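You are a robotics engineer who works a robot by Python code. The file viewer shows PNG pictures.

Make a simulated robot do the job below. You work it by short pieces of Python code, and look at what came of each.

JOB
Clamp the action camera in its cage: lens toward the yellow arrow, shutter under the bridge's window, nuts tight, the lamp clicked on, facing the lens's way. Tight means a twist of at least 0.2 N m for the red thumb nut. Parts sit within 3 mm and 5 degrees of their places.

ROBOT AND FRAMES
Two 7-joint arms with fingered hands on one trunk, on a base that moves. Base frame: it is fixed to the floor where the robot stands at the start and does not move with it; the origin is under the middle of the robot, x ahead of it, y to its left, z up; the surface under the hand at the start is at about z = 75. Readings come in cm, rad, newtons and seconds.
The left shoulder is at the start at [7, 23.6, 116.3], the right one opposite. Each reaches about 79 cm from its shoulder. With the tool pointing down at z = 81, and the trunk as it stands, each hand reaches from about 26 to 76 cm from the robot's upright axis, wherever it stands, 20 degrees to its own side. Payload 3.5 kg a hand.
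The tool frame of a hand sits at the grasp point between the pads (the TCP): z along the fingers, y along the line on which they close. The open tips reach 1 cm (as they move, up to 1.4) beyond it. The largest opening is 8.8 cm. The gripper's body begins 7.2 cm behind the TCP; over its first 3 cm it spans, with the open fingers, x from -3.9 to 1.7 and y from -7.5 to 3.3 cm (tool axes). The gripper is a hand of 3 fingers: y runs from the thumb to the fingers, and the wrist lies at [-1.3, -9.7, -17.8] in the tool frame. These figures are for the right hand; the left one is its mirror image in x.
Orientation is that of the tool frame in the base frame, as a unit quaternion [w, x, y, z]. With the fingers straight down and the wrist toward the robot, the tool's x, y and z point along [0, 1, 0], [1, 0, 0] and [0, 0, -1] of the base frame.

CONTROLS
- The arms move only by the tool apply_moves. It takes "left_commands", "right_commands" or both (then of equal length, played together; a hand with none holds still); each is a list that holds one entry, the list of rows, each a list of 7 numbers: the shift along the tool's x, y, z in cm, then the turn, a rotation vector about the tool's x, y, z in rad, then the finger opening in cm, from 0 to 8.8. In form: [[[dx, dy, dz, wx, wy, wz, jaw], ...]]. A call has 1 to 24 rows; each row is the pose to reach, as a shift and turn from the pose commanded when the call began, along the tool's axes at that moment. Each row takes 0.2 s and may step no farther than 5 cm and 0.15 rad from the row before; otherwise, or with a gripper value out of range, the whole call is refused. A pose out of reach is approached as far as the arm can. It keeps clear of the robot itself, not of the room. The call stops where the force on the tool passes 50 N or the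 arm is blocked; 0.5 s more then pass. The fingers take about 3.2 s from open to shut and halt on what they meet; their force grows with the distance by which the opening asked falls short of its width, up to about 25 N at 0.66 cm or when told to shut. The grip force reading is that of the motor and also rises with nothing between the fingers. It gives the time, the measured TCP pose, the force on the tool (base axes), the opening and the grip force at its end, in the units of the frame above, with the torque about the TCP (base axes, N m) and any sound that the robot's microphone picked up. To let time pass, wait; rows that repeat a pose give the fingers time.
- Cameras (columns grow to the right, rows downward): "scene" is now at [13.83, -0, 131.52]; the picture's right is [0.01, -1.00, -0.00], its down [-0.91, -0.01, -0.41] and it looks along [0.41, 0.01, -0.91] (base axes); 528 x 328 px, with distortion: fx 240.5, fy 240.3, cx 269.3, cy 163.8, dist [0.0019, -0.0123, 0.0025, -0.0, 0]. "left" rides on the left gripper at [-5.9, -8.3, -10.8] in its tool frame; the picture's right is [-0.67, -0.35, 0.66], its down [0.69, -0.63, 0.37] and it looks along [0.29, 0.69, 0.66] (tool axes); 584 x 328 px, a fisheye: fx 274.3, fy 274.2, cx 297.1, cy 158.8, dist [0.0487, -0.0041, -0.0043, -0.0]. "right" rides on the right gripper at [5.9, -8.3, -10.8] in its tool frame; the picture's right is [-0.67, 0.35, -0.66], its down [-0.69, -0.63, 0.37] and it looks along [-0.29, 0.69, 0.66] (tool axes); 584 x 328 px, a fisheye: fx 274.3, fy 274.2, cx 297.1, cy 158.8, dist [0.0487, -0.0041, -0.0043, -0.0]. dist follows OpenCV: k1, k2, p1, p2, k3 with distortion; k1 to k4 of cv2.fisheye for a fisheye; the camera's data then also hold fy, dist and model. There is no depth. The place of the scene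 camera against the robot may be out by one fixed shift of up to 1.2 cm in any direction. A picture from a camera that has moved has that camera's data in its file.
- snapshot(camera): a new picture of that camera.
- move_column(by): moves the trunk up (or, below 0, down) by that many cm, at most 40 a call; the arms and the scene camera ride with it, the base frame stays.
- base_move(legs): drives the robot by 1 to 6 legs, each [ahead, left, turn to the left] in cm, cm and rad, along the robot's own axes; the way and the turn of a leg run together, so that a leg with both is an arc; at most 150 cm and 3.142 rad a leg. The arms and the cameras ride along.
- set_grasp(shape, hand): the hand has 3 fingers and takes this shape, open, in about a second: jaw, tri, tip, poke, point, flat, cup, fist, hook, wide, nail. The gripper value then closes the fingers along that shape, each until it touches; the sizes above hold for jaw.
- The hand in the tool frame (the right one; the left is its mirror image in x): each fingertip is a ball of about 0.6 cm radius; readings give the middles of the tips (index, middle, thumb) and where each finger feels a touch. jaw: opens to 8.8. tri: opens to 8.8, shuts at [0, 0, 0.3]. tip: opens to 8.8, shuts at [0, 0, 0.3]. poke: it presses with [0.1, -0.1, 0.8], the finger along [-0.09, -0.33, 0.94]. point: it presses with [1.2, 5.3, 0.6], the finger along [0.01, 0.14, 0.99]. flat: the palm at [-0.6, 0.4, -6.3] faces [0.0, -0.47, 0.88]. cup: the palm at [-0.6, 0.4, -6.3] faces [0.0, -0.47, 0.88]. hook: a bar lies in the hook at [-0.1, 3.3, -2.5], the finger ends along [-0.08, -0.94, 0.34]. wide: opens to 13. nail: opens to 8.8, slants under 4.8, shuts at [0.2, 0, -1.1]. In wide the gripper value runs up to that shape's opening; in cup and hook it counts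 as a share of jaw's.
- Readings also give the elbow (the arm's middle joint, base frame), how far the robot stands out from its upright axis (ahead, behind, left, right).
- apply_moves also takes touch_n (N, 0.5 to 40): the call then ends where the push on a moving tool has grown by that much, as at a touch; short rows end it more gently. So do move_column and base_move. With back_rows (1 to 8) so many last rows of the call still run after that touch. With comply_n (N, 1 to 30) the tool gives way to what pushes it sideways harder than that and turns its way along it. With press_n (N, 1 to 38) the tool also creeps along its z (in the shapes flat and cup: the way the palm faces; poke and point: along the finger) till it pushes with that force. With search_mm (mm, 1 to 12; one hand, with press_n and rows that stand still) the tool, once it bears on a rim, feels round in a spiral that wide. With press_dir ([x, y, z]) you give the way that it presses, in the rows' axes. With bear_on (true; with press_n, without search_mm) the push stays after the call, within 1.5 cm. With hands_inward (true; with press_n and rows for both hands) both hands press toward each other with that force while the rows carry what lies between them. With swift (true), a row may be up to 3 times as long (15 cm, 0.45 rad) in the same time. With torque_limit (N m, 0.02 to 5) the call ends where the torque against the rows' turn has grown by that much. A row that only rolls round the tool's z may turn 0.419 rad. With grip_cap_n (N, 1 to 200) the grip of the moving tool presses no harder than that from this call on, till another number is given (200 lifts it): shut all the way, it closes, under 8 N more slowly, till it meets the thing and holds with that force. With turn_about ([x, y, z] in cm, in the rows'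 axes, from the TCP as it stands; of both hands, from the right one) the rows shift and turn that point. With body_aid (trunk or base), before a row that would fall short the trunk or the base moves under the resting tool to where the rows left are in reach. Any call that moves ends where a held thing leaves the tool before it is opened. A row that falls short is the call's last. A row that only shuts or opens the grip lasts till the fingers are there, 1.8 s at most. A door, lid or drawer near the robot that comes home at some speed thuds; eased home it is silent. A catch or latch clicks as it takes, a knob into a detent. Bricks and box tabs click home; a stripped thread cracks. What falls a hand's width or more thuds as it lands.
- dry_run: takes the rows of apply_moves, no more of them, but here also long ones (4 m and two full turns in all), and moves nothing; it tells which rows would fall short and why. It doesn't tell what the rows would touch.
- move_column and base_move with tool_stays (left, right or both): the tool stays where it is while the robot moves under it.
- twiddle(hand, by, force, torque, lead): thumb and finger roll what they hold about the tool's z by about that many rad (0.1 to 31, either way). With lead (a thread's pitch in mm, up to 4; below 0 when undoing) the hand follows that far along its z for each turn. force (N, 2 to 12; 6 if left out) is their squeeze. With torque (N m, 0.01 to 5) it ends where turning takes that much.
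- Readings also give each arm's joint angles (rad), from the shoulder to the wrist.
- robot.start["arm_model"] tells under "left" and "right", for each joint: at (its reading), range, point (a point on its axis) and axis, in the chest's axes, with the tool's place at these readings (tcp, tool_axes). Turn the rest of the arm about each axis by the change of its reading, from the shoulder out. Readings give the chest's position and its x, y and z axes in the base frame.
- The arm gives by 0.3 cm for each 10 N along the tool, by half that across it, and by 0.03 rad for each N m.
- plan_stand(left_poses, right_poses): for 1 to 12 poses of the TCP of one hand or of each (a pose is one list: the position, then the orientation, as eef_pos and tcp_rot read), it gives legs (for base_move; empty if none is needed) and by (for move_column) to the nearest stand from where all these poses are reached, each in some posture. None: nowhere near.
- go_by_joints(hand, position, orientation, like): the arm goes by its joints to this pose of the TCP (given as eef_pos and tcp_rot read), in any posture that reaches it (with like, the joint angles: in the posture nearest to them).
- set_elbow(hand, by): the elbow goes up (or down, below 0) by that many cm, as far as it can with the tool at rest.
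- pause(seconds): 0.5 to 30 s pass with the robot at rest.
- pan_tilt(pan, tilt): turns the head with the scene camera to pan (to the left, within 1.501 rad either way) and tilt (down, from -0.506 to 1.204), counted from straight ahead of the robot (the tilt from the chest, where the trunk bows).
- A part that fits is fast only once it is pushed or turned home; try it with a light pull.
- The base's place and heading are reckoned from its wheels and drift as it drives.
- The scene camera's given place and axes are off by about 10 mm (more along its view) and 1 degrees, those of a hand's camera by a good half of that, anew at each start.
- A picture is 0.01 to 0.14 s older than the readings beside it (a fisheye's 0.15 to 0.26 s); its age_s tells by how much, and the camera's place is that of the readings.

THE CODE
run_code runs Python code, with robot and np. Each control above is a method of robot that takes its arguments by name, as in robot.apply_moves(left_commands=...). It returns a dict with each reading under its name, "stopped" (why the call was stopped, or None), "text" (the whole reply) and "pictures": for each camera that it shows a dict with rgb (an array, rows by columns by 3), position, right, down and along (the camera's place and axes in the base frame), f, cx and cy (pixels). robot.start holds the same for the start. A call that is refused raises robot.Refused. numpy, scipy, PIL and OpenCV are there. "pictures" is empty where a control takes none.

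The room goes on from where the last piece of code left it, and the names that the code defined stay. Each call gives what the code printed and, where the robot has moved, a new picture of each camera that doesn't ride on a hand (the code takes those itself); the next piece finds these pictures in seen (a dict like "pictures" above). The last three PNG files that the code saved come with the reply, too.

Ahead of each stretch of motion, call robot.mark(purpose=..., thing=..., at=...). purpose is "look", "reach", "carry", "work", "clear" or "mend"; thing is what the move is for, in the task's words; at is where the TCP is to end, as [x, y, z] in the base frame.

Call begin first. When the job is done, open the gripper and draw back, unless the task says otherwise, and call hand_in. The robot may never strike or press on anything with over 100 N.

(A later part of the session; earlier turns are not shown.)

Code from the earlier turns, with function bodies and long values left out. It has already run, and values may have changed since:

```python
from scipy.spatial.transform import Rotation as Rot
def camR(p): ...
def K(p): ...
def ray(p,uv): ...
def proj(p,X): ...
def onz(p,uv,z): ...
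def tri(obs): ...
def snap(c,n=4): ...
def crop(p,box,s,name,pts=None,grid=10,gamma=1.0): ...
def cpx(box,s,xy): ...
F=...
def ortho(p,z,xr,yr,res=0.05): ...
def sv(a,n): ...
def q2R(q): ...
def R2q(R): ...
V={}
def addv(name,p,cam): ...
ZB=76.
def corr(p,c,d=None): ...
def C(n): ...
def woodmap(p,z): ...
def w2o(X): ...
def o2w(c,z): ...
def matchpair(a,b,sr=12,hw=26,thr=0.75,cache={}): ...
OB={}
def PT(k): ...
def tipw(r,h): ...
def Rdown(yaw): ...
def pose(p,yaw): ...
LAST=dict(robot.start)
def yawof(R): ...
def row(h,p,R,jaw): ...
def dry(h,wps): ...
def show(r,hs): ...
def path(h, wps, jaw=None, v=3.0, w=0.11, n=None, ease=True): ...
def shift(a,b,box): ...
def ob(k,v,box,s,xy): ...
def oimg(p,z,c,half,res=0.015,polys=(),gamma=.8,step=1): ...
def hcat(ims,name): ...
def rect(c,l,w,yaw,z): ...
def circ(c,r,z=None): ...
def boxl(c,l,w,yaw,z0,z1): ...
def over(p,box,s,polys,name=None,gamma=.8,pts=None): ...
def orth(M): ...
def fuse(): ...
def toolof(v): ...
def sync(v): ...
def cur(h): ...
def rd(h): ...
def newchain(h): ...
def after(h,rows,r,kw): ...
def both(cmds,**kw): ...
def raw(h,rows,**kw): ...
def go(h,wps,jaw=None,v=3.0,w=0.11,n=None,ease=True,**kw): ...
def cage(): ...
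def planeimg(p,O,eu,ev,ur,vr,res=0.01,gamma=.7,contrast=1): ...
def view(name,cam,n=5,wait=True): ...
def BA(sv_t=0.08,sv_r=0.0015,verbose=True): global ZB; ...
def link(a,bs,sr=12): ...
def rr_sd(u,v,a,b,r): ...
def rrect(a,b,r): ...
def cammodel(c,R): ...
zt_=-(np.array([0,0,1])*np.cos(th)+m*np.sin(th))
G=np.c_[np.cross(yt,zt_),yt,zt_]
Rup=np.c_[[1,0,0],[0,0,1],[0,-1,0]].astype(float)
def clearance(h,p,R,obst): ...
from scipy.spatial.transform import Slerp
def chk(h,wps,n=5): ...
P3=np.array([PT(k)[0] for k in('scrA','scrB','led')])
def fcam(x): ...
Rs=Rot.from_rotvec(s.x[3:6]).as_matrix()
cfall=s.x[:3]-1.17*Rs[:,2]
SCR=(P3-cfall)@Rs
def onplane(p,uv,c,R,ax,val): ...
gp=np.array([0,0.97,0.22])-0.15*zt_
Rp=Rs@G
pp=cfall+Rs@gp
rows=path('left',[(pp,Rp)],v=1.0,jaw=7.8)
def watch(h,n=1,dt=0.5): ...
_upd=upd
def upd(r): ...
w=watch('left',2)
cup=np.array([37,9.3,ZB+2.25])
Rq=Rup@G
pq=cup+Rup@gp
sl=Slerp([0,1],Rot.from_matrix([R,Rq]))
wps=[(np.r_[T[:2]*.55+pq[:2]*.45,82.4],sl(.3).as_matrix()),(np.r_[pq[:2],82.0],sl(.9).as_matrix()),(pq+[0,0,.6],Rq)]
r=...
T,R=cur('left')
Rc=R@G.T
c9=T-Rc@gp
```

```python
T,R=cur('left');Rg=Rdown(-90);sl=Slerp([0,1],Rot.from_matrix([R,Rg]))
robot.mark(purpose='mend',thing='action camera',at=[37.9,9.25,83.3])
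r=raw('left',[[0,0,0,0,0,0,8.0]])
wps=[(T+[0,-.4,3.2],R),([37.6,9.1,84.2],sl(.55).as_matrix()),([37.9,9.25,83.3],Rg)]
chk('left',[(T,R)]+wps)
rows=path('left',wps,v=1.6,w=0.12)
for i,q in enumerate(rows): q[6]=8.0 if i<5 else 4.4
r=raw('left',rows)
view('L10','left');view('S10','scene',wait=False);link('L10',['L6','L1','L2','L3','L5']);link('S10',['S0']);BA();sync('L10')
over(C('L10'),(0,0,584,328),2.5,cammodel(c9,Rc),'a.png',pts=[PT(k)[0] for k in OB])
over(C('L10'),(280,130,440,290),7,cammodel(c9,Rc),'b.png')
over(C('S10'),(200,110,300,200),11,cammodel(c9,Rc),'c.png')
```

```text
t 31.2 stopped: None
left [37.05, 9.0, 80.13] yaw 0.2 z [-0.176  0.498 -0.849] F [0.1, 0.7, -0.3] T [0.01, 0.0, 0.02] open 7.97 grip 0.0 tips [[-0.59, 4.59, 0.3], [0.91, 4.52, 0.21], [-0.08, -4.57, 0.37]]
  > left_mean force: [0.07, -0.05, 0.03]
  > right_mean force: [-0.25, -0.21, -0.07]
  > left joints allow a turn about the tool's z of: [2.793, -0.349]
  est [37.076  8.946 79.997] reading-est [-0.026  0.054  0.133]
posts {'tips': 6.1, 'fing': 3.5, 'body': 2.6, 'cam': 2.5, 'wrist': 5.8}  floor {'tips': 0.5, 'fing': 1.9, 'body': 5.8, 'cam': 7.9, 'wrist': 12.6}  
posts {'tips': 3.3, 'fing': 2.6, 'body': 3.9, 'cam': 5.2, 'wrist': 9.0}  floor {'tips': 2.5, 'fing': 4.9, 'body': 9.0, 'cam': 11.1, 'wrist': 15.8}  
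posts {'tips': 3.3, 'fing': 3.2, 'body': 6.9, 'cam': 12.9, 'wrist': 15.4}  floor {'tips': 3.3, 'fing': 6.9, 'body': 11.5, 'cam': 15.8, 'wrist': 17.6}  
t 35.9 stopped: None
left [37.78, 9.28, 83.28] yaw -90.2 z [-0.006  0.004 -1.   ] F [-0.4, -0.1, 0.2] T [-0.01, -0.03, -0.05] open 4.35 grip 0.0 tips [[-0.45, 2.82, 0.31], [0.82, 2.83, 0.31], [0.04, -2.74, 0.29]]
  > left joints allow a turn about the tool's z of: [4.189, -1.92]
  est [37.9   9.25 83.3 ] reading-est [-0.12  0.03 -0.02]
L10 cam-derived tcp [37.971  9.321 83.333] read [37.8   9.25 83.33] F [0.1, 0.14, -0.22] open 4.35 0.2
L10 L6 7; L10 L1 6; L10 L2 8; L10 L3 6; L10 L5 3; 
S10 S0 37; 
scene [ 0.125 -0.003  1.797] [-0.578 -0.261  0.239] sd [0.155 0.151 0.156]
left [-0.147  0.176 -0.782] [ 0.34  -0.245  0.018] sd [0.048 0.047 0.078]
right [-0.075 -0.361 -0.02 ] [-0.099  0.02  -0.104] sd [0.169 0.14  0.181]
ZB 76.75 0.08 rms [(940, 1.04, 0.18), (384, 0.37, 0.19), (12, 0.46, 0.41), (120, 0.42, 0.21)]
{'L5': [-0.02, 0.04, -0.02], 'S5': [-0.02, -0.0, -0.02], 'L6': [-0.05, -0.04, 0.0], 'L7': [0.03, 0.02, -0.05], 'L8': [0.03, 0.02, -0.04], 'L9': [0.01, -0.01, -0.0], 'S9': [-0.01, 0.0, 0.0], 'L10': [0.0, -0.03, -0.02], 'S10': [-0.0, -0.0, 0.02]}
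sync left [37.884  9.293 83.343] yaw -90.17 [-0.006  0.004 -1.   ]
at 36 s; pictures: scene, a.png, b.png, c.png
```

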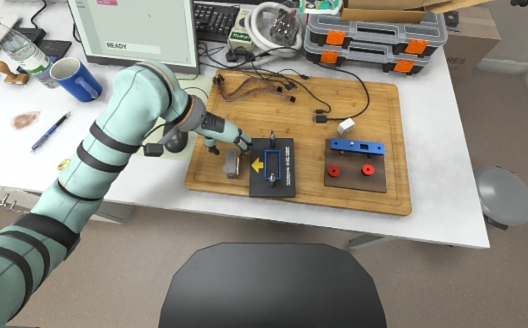

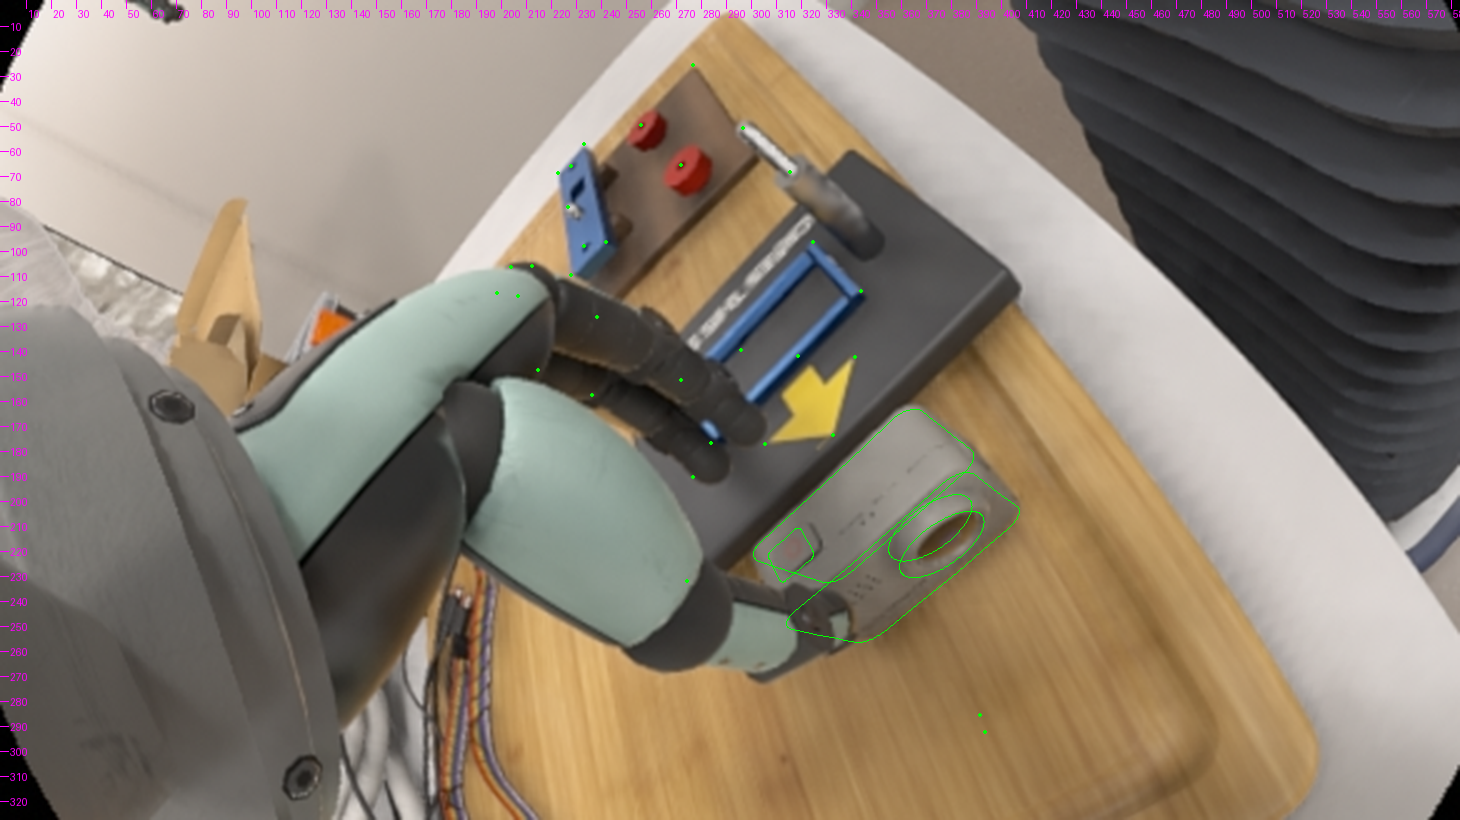

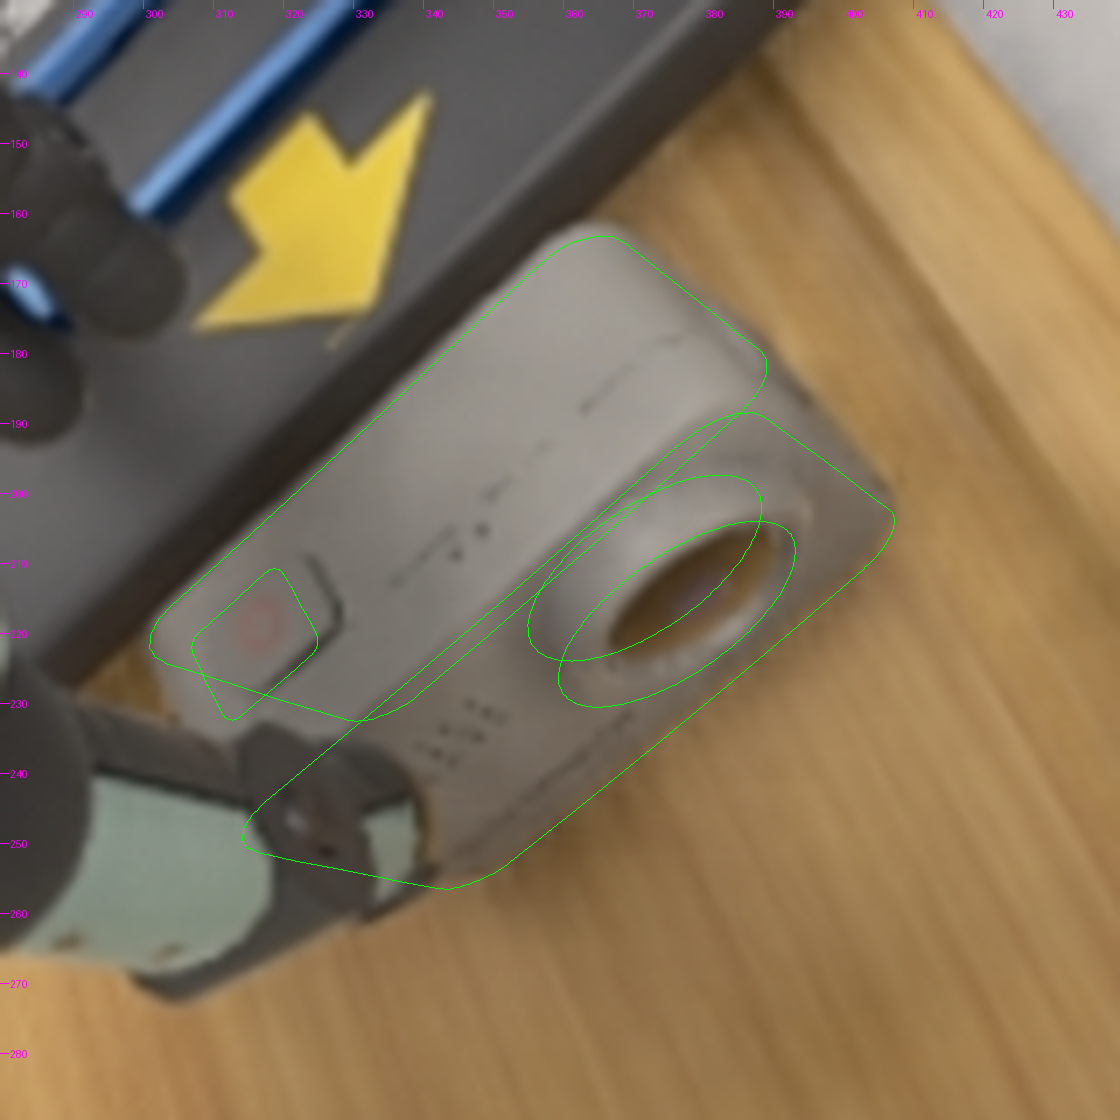

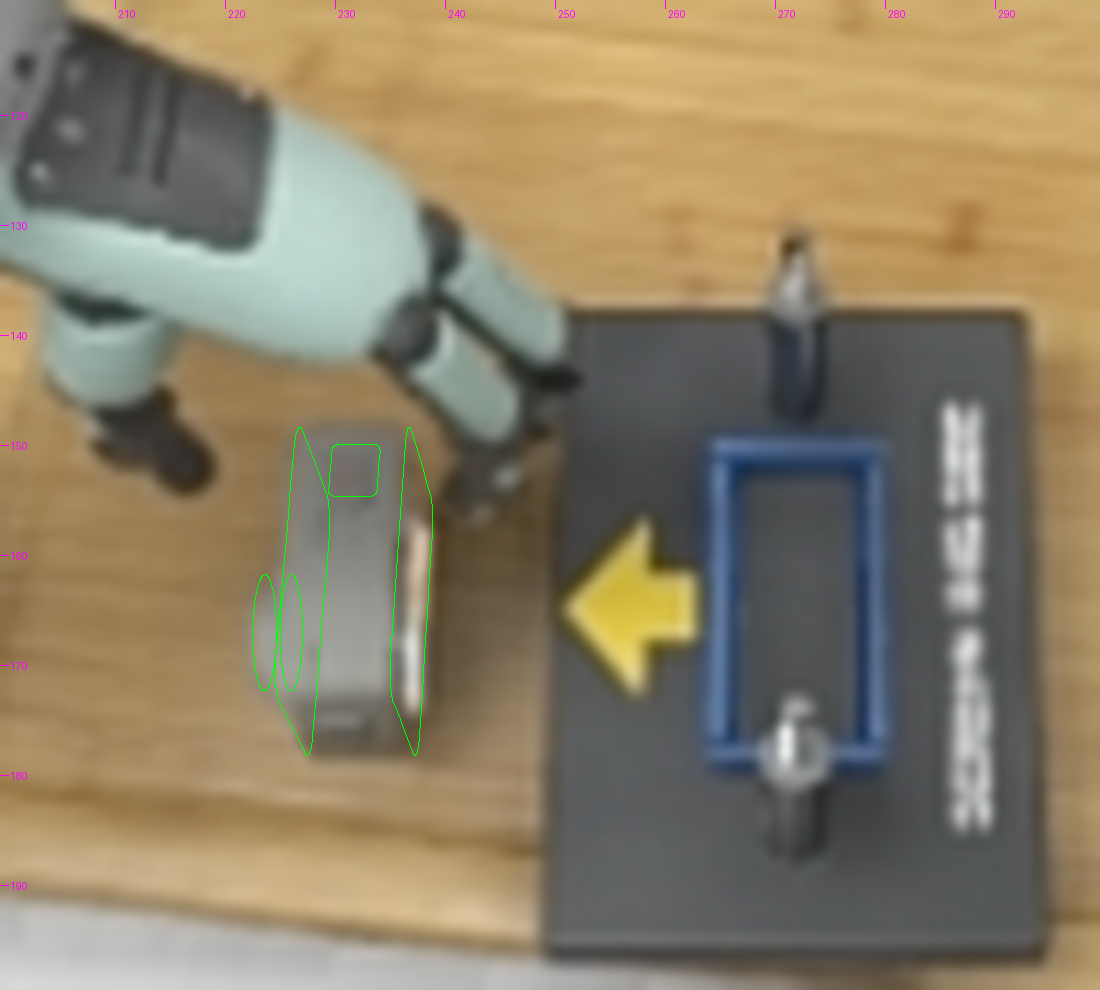

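```python
robot.mark(purpose='mend',thing='action camera',at=[37.85,9.22,80.2])
rows=path('left',[([37.85,9.22,80.2],-89.8)],v=1.1)
rows.append(rows[-1][:6]+[0])
r=raw('left',rows,grip_cap_n=5)
w=watch('left',2)
view('L11','left',wait=False);link('L11',['L10','L3']);BA(verbose=False);sync('L11')
c9=np.array([37.0,9.22,ZB+2.25]);Rc=Rot.from_euler('z',.2,degrees=True).as_matrix()@Rup
hcat([crop(w[0],(240,120,400,280),5,None,gamma=.8),over(C('L11'),(240,120,400,280),5,cammodel(c9,Rc))],'a.png')
crop(snap('scene'),(200,120,270,190),12,'c.png',gamma=.7)
```

```text
t 39.0 stopped: None
left [37.76, 9.32, 80.22] yaw -89.8 z [-0.     0.002 -1.   ] F [0.6, -1.6, 1.4] T [0.0, -0.03, 0.01] open 1.8 grip 4.7 tips [[-0.47, 1.5, 0.38], [0.9, 1.48, 0.47], [-0.08, -1.82, 0.32]]
  > left_touch: [[-0.52, 1.16, 0.41], [0.9, 1.09, 0.41], [0.01, -1.27, 0.36]]
  > left joints allow a turn about the tool's z of: [4.014, -1.745]
  est [37.85  9.22 80.2 ] reading-est [-0.09  0.1   0.02]
39.5 1.78 4.6 [[-0.51, 1.06, 0.41], [0.88, 0.95, 0.4], [0.04, -1.26, 0.29]] [[-0.47, 1.5, 0.38], [0.9, 1.48, 0.47], [-0.08, -1.82, 0.32]] [0.03, -0.29, 0.17]
40.0 1.78 5.0 [[-0.47, 1.09, 0.4], [0.87, 0.95, 0.37], [0.01, -1.36, 0.26]] [[-0.47, 1.5, 0.38], [0.9, 1.48, 0.47], [-0.08, -1.82, 0.32]] [0.33, 0.02, 0.09]
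L11 cam-derived tcp [37.98   9.138 80.095] read [37.76  9.31 80.22] F [0.33, 0.02, 0.09] open 1.78 5.0
L11 L10 5; L11 L3 3; 
sync left [37.852  9.228 80.166] yaw -89.64 [ 0.     0.003 -1.   ]
at 40 s; pictures: scene, a.png, c.png
```

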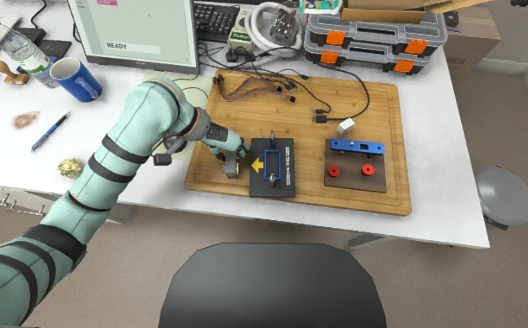

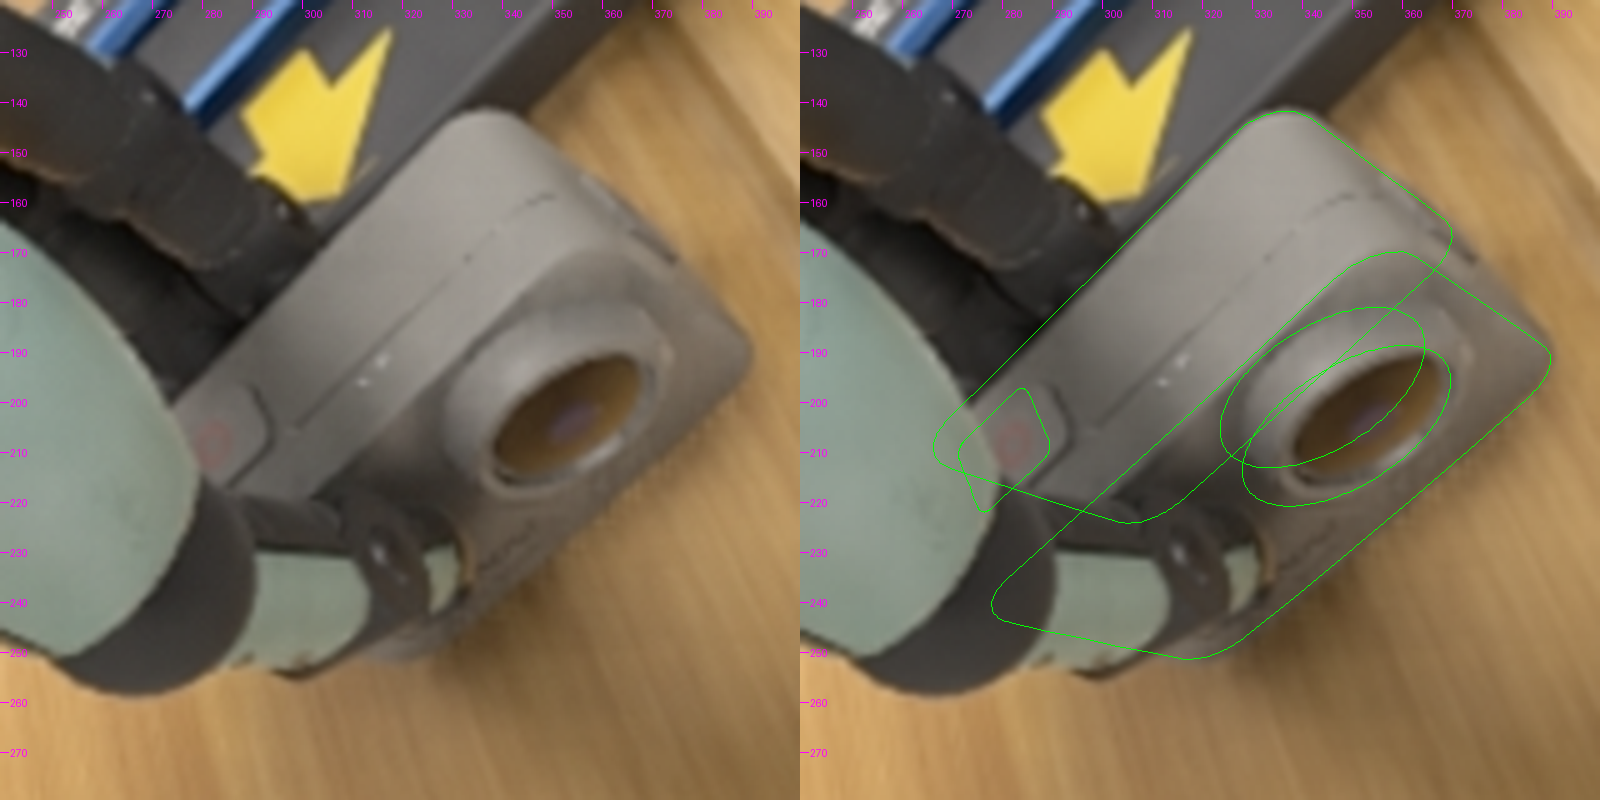

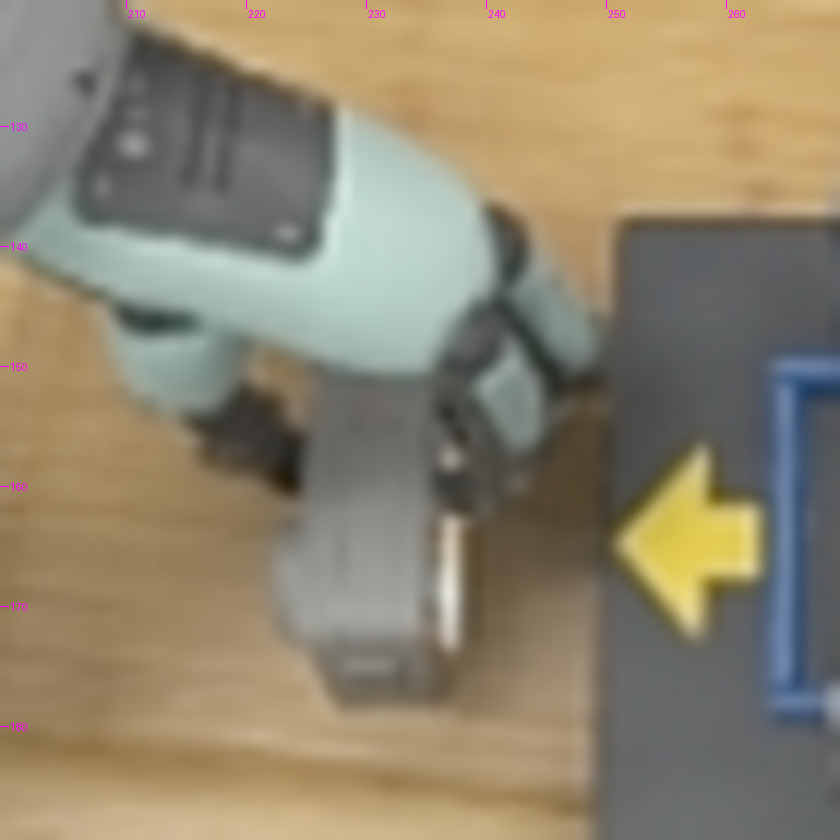

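```python
T,R=cur('left');c_in=(c9-T)@R;R_in=R.T@Rc;print(c_in)
robot.mark(purpose='carry',thing='action camera',at=[37.85,0,81.8])
r=go('left',[(T+[0,0,.5],R)],n=3)
w=watch('left',2)
hcat([crop(p,(250,120,400,270),3.6,None,gamma=.8) for p in [V['L11']]+w],'a.png')
```

```text
[-0.852  0.006  1.166]
t 40.9 stopped: None
left [37.82, 9.23, 80.58] yaw -89.8 z [ 0.002  0.002 -1.   ] F [-1.1, 0.0, -1.6] T [-0.01, 0.02, 0.0] open 1.77 grip 5.0 tips [[-0.47, 1.5, 0.38], [0.9, 1.48, 0.47], [-0.08, -1.82, 0.32]]
  > left_touch: [[-0.54, 1.05, 0.33], [0.89, 1.02, 0.45], [-0.01, -1.31, 0.3]]
  > left joints allow a turn about the tool's z of: [4.014, -1.745]
  est [37.852  9.228 80.666] reading-est [-0.032  0.002 -0.086]
41.4 1.77 5.0 [[-0.42, 1.18, 0.33], [0.83, 1.03, 0.4], [-0.01, -1.36, 0.28]] [[-0.47, 1.5, 0.38], [0.9, 1.48, 0.47], [-0.08, -1.82, 0.32]] [-0.31, -0.32, -1.1]
41.9 1.77 4.8 [[-0.48, 1.08, 0.42], [0.85, 0.98, 0.38], [-0.02, -1.28, 0.32]] [[-0.47, 1.5, 0.38], [0.9, 1.48, 0.47], [-0.08, -1.82, 0.32]] [-0.19, 0.13, -0.99]
at 42 s; pictures: scene, a.png
```

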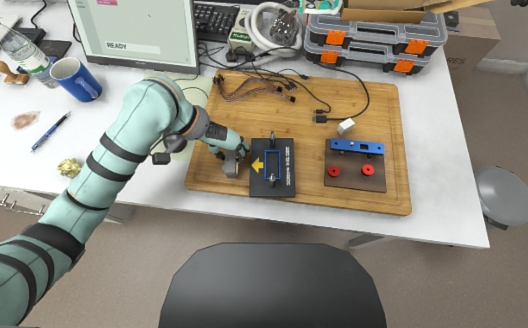

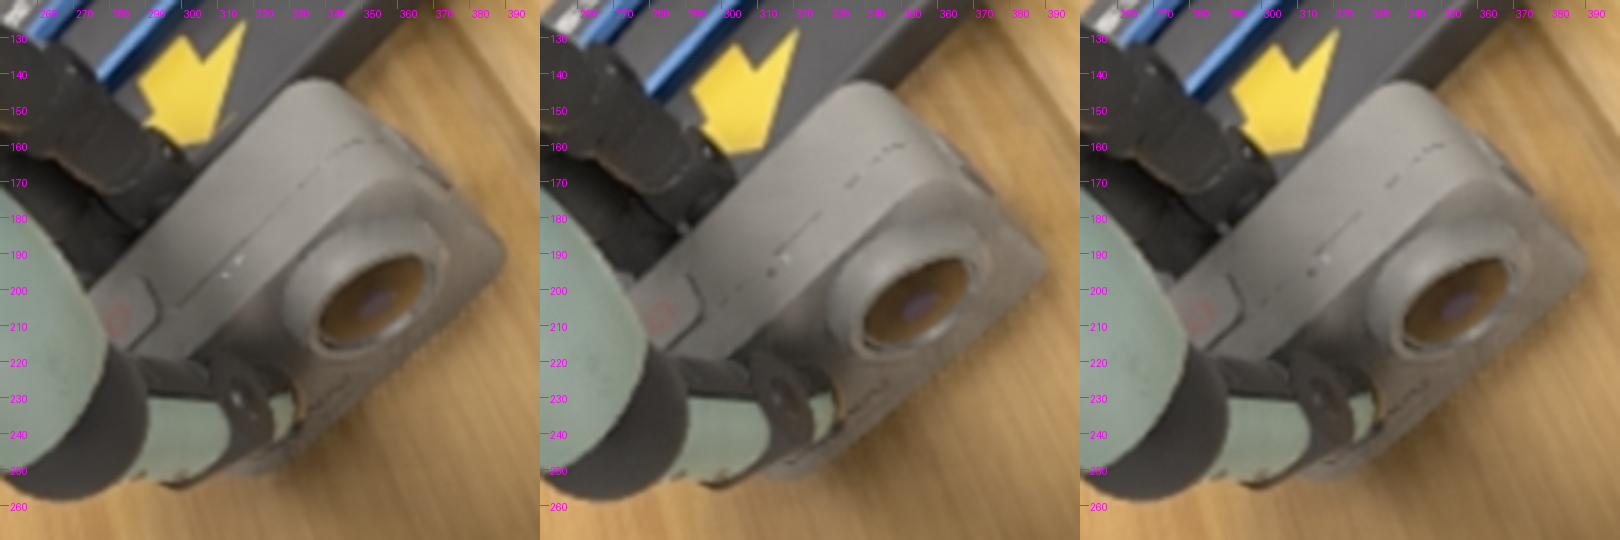

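```python
cc,cy_=cage();print(cc,cy_,[PT(k)[0].round(2).tolist() for k in('frFL','frFR','frNL','frNR','arN')])
Rt=Rot.from_euler('z',cy_,degrees=True).as_matrix()@Rup@R_in.T
t=np.r_[cc,0]-Rt@c_in
robot.mark(purpose='carry',thing='action camera',at=[t[0],t[1],81.8])
r=go('left',[([t[0],8.2,83.0],Rt),([t[0],4,83.4],Rt),([t[0],t[1],83.0],Rt)],v=1.3)
view('L12','left');view('S12','scene',wait=False);link('L12',['L5','L10','L4','L1']);link('S12',['S0'])
T,R=cur('left')
b12=(250,70,470,290)
over(C('L12'),b12,6,cammodel(T+R@c_in,R@R_in),'b.png',pts=[PT(k)[0] for k in('postF','postN','shF','shN','frNL','frNR','frFL','arN','arT','arF')])
over(C('S12'),(235,120,305,200),12,cammodel(T+R@c_in,R@R_in),'c.png')
```

```text
[36.998 -0.013] 0.23087412164019172 [[40.67, 1.86, 78.99], [40.68, -1.83, 78.98], [33.25, 1.82, 78.94], [33.32, -1.9, 78.82], [34.87, 3.2, 78.39]]
t 44.3 stopped: None
left [37.79, 0.02, 82.92] yaw -89.8 z [ 0.    -0.004 -1.   ] F [0.0, -0.6, -0.8] T [-0.02, -0.01, 0.02] open 1.86 grip 4.7 tips [[-0.31, 1.47, 0.21], [0.87, 1.43, 0.36], [-0.07, -1.76, 0.26]]
  > left_touch: [[-0.5, 1.1, 0.36], [0.89, 0.95, 0.39], [0.06, -1.27, 0.34]]
  > left joints allow a turn about the tool's z of: [4.189, -1.396]
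  est [37.85  -0.004 83.   ] reading-est [-0.06   0.024 -0.08 ]
L12 cam-derived tcp [37.897 -0.029 82.919] read [37.77  0.06 82.94] F [0.03, 0.41, -0.78] open 1.86 5.5
L12 L5 3; L12 L10 1; L12 L4 3; L12 L1 2; 
S12 S0 35;
at 45 s; pictures: scene, b.png, c.png
```

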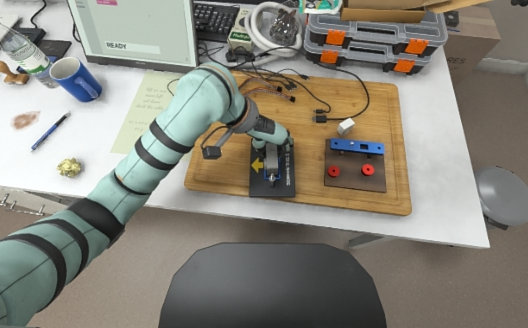

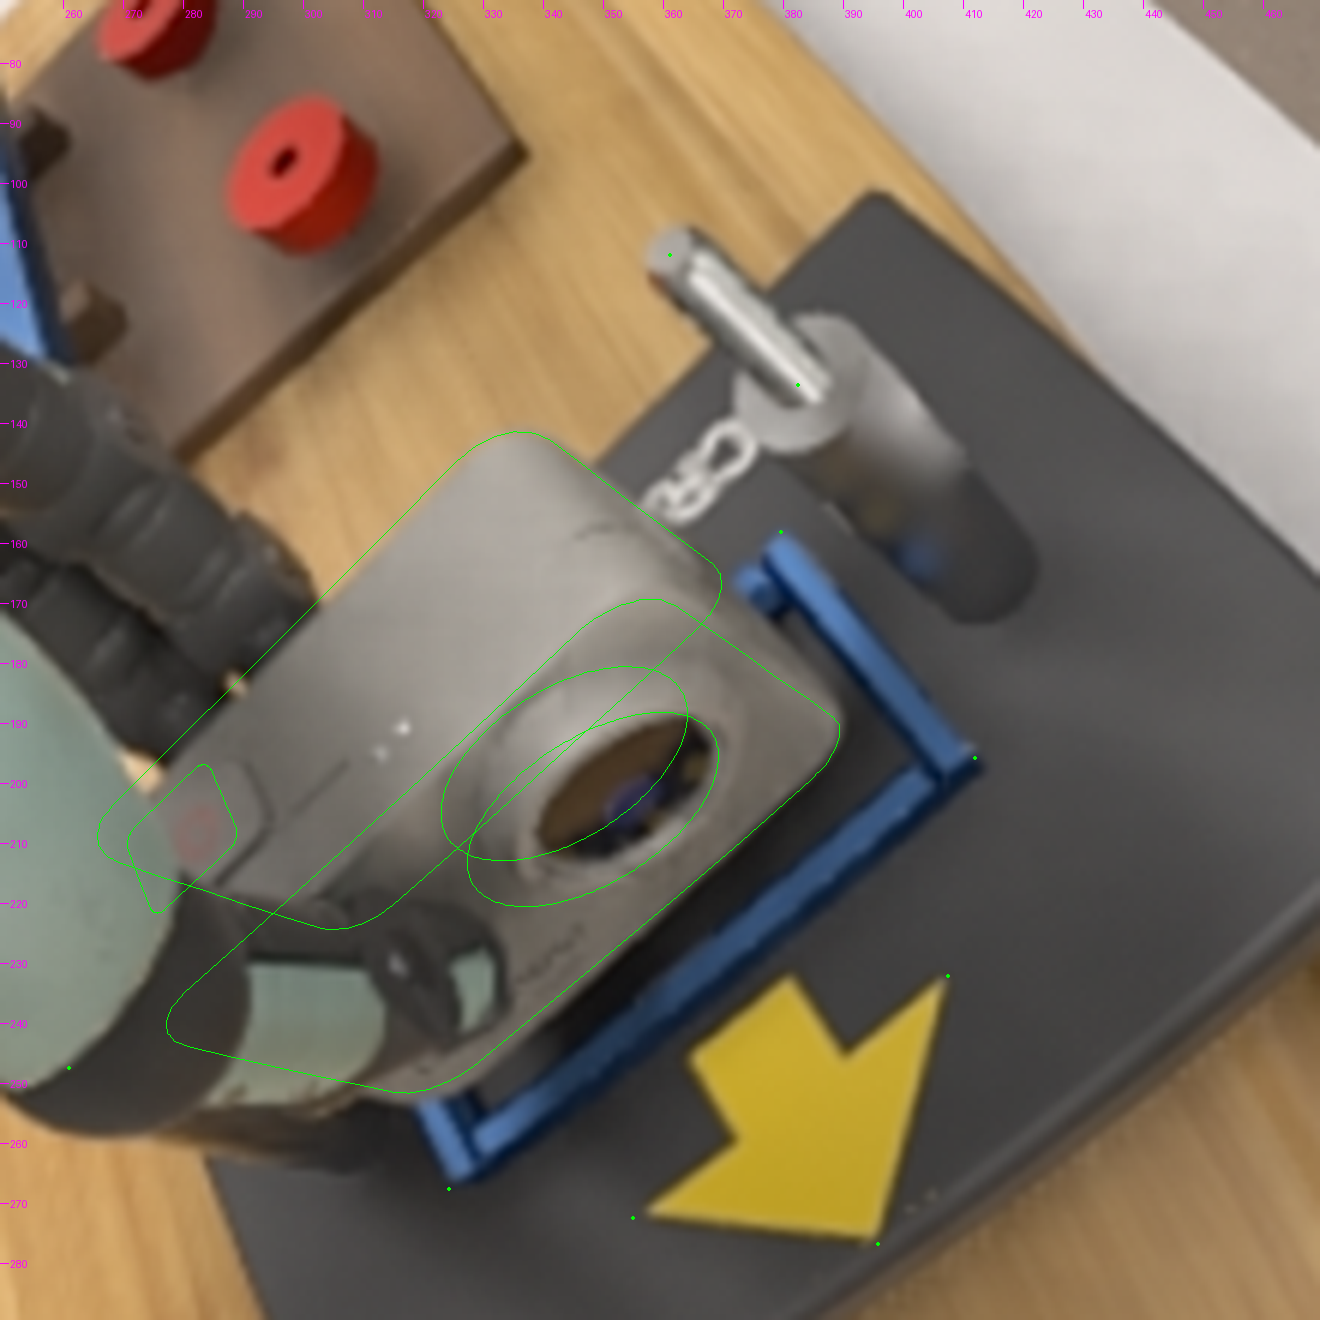

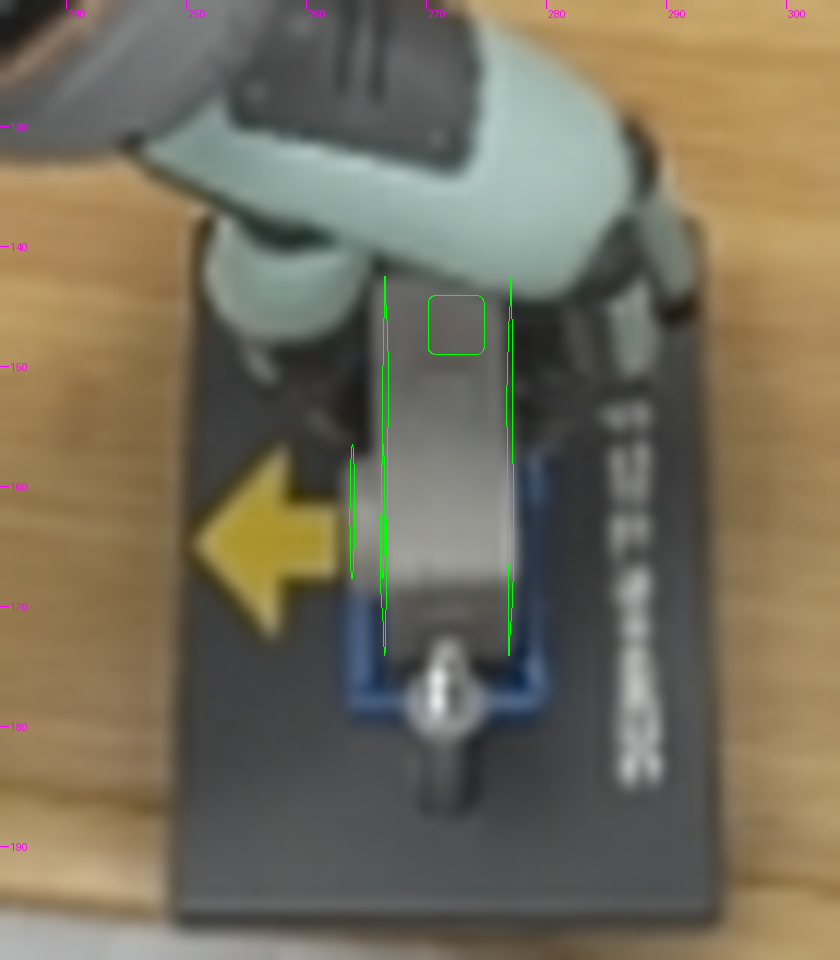

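```python
for k,xy in {'postN':(672,252),'shN':(798,383),'frNR':(780,528),'frNL':(977,757),'frFL':(453,1186),'arN':(948,975),'arT':(878,1243),'arF':(638,1215),'nut1':(284,162)}.items(): ob(k,'L12',b12,6,xy)
BA(verbose=False);sync('L12');cc,cy_=cage();print(cc)
t=np.r_[cc,0]-Rt@c_in
r=go('left',[([t[0],t[1],81.45],Rt)],n=8,ease=False,touch_n=2.5)
view('L13','left');T,R=cur('left')
over(C('L13'),b12,6,cammodel(T+R@c_in,R@R_in),'b.png',pts=[PT(k)[0] for k in('postF','postN','shF','shN','frNL','frNR','frFL','arN','arT','arF')])
```

```text
sync left [37.859  0.006 82.98 ] yaw -89.74 [ 0.    -0.004 -1.   ]
[36.993 -0.01 ]
t 46.8 stopped: stopped in row 7 (left hand): the force on the tool changed by as much as was asked; the commanded pose now lies on the row's line, as far along as the tool got
left [37.71, -0.03, 82.03] yaw -89.8 z [-0.002  0.004 -1.   ] F [-0.6, -1.0, 0.0] T [-0.02, -0.01, -0.01] open 1.88 grip 5.2 tips [[-0.51, 1.46, 0.23], [0.91, 1.4, 0.18], [0.07, -1.85, 0.3]]
  > left_touch: [[-0.52, 1.05, 0.27], [0.86, 0.97, 0.15], [0.07, -1.47, 0.21]]
  > left joints allow a turn about the tool's z of: [4.189, -1.396]
  > stopped in row 7 (left hand): the force on the tool changed by as much as was asked; the commanded pose now lies on the row's line, as far along as the tool got
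L13 cam-derived tcp [37.981 -0.006 81.873] read [37.7  -0.03 82.03] F [0.28, -0.7, -1.28] open 1.88 5.0
at 47 s; pictures: scene, b.png
```

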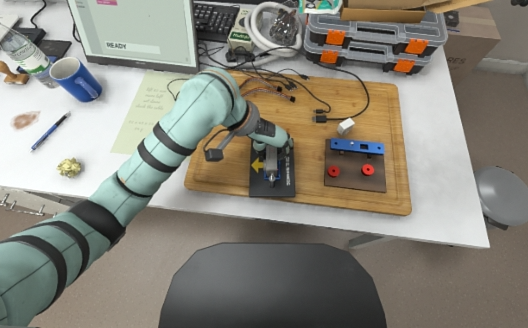

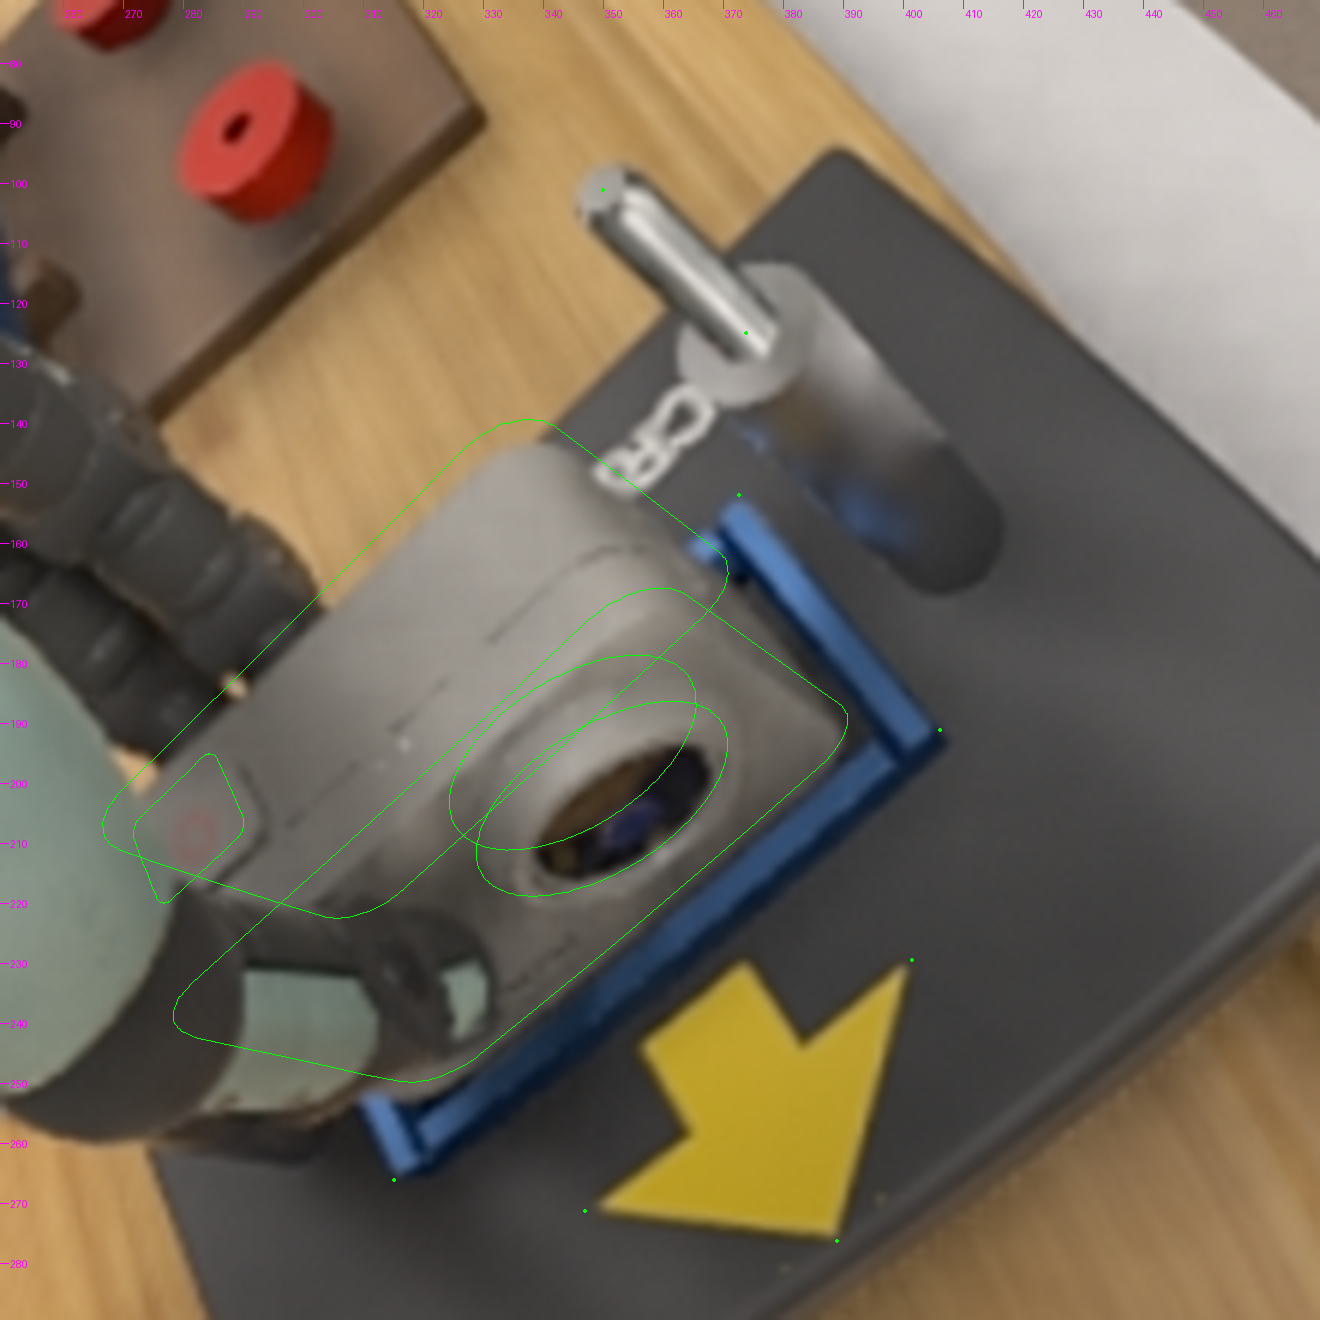

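```python
for k,xy in {'postN':(605,188),'shN':(746,333),'frNR':(738,492),'frNL':(940,730),'frFL':(398,1178),'arN':(912,959),'arT':(837,1240),'arF':(590,1209),'nut1':(237,128)}.items(): ob(k,'L13',b12,6,xy)
BA(verbose=False);sync('L13')
T,R=cur('left')
rows=path('left',[(T+[0,.06,-.22],R)],n=2);rows.append(rows[-1][:6]+[4.2])
r=raw('left',rows)
view('L14','left');view('S14','scene',wait=False);link('S14',['S0']);BA(verbose=False)
cc,cy_=cage();ZP=PT('arN')[0][2]-.04
ccam=np.r_[cc,ZP+2.25];Rcam=Rot.from_euler('z',cy_,degrees=True).as_matrix()@Rup
over(C('L14'),b12,6,cammodel(ccam,Rcam),'b.png',pts=[PT(k)[0] for k in('postF','postN','shF','shN','frNL','frNR','frFL','arN','arT','arF')])
over(C('S14'),(235,120,305,200),12,cammodel(ccam,Rcam),'c.png')
for k in F: print(k,*PT(k))
```

```text
sync left [37.848 -0.01  81.969] yaw -89.67 [-0.002  0.004 -1.   ]
t 48.9 stopped: None
left [37.78, -0.03, 81.77] yaw -89.8 z [-0.     0.004 -1.   ] F [0.5, 0.4, 0.1] T [-0.03, 0.01, 0.07] open 3.97 grip 0.1 tips [[-0.49, 2.64, 0.3], [0.9, 2.67, 0.35], [-0.01, -2.81, 0.28]]
  > left joints allow a turn about the tool's z of: [4.189, -1.396]
  est [37.848  0.05  81.749] reading-est [-0.068 -0.08   0.021]
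L14 cam-derived tcp [37.912 -0.01  81.651] read [37.78 -0.03 81.77] F [-0.19, 0.14, 0.2] open 3.96 0.1
S14 S0 36; 
holeA [ 42.191 -15.062  79.792] [array([-0., -0.]), array([-0.,  0.])]
holeB [ 41.026 -24.994  79.736] [array([-0.1,  0.1]), array([ 0.1, -0. ]), array([-0.1, -0. ])]
stud [ 41.799 -18.542  80.546] [array([-0. ,  0.2]), array([ 0.1, -0.2]), array([-0.2, -0. ])]
nut1 [ 35.454 -14.06   78.956] [array([-0.2,  0.1]), array([0.2, 0. ]), array([0.2, 0.1]), array([-0.3, -0.1]), array([-0. , -0.3])]
nut2 [ 35.854 -21.893  79.009] [array([-0.2,  0. ]), array([0.1, 0.2]), array([-0.2, -0. ])]
trayNR [ 30.952 -25.8    77.494] [array([-0.1, -0. ]), array([-0.1,  0.3]), array([-0.2,  0.1])]
trayFL [ 44.721 -13.34   77.283] [array([-0., -0.]), array([-0.,  0.])]
lampT1 [ 48.844 -18.896  80.689] [array([0., 0.]), array([ 0., -0.])]
lampT2 [ 47.333 -19.994  80.538] [array([-0.1, -0.2]), array([-0.1,  0.4])]
lampT3 [ 45.506 -17.182  80.606] [array([0.1, 0.1]), array([ 0.1, -0.2])]
lampT4 [ 47.104 -16.118  80.572] [array([0. , 0.1]), array([ 0. , -0.1])]
brFL [ 43.676 -14.09   79.702] [array([-0.1, -0.1]), array([-0.1,  0.2])]
brNL [ 40.97  -13.736  79.566] [array([-0., -0.]), array([-0.,  0.])]
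brNR [ 39.584 -26.085  79.616] [array([-0.2, -0.1]), array([0.2, 0. ]), array([ 0.2, -0.3])]
brFR [ 42.251 -26.335  79.653] [array([-0.2,  0.1]), array([ 0.3, -0.2]), array([ 0. , -0.3])]
at 49 s; pictures: scene, b.png, c.png
```

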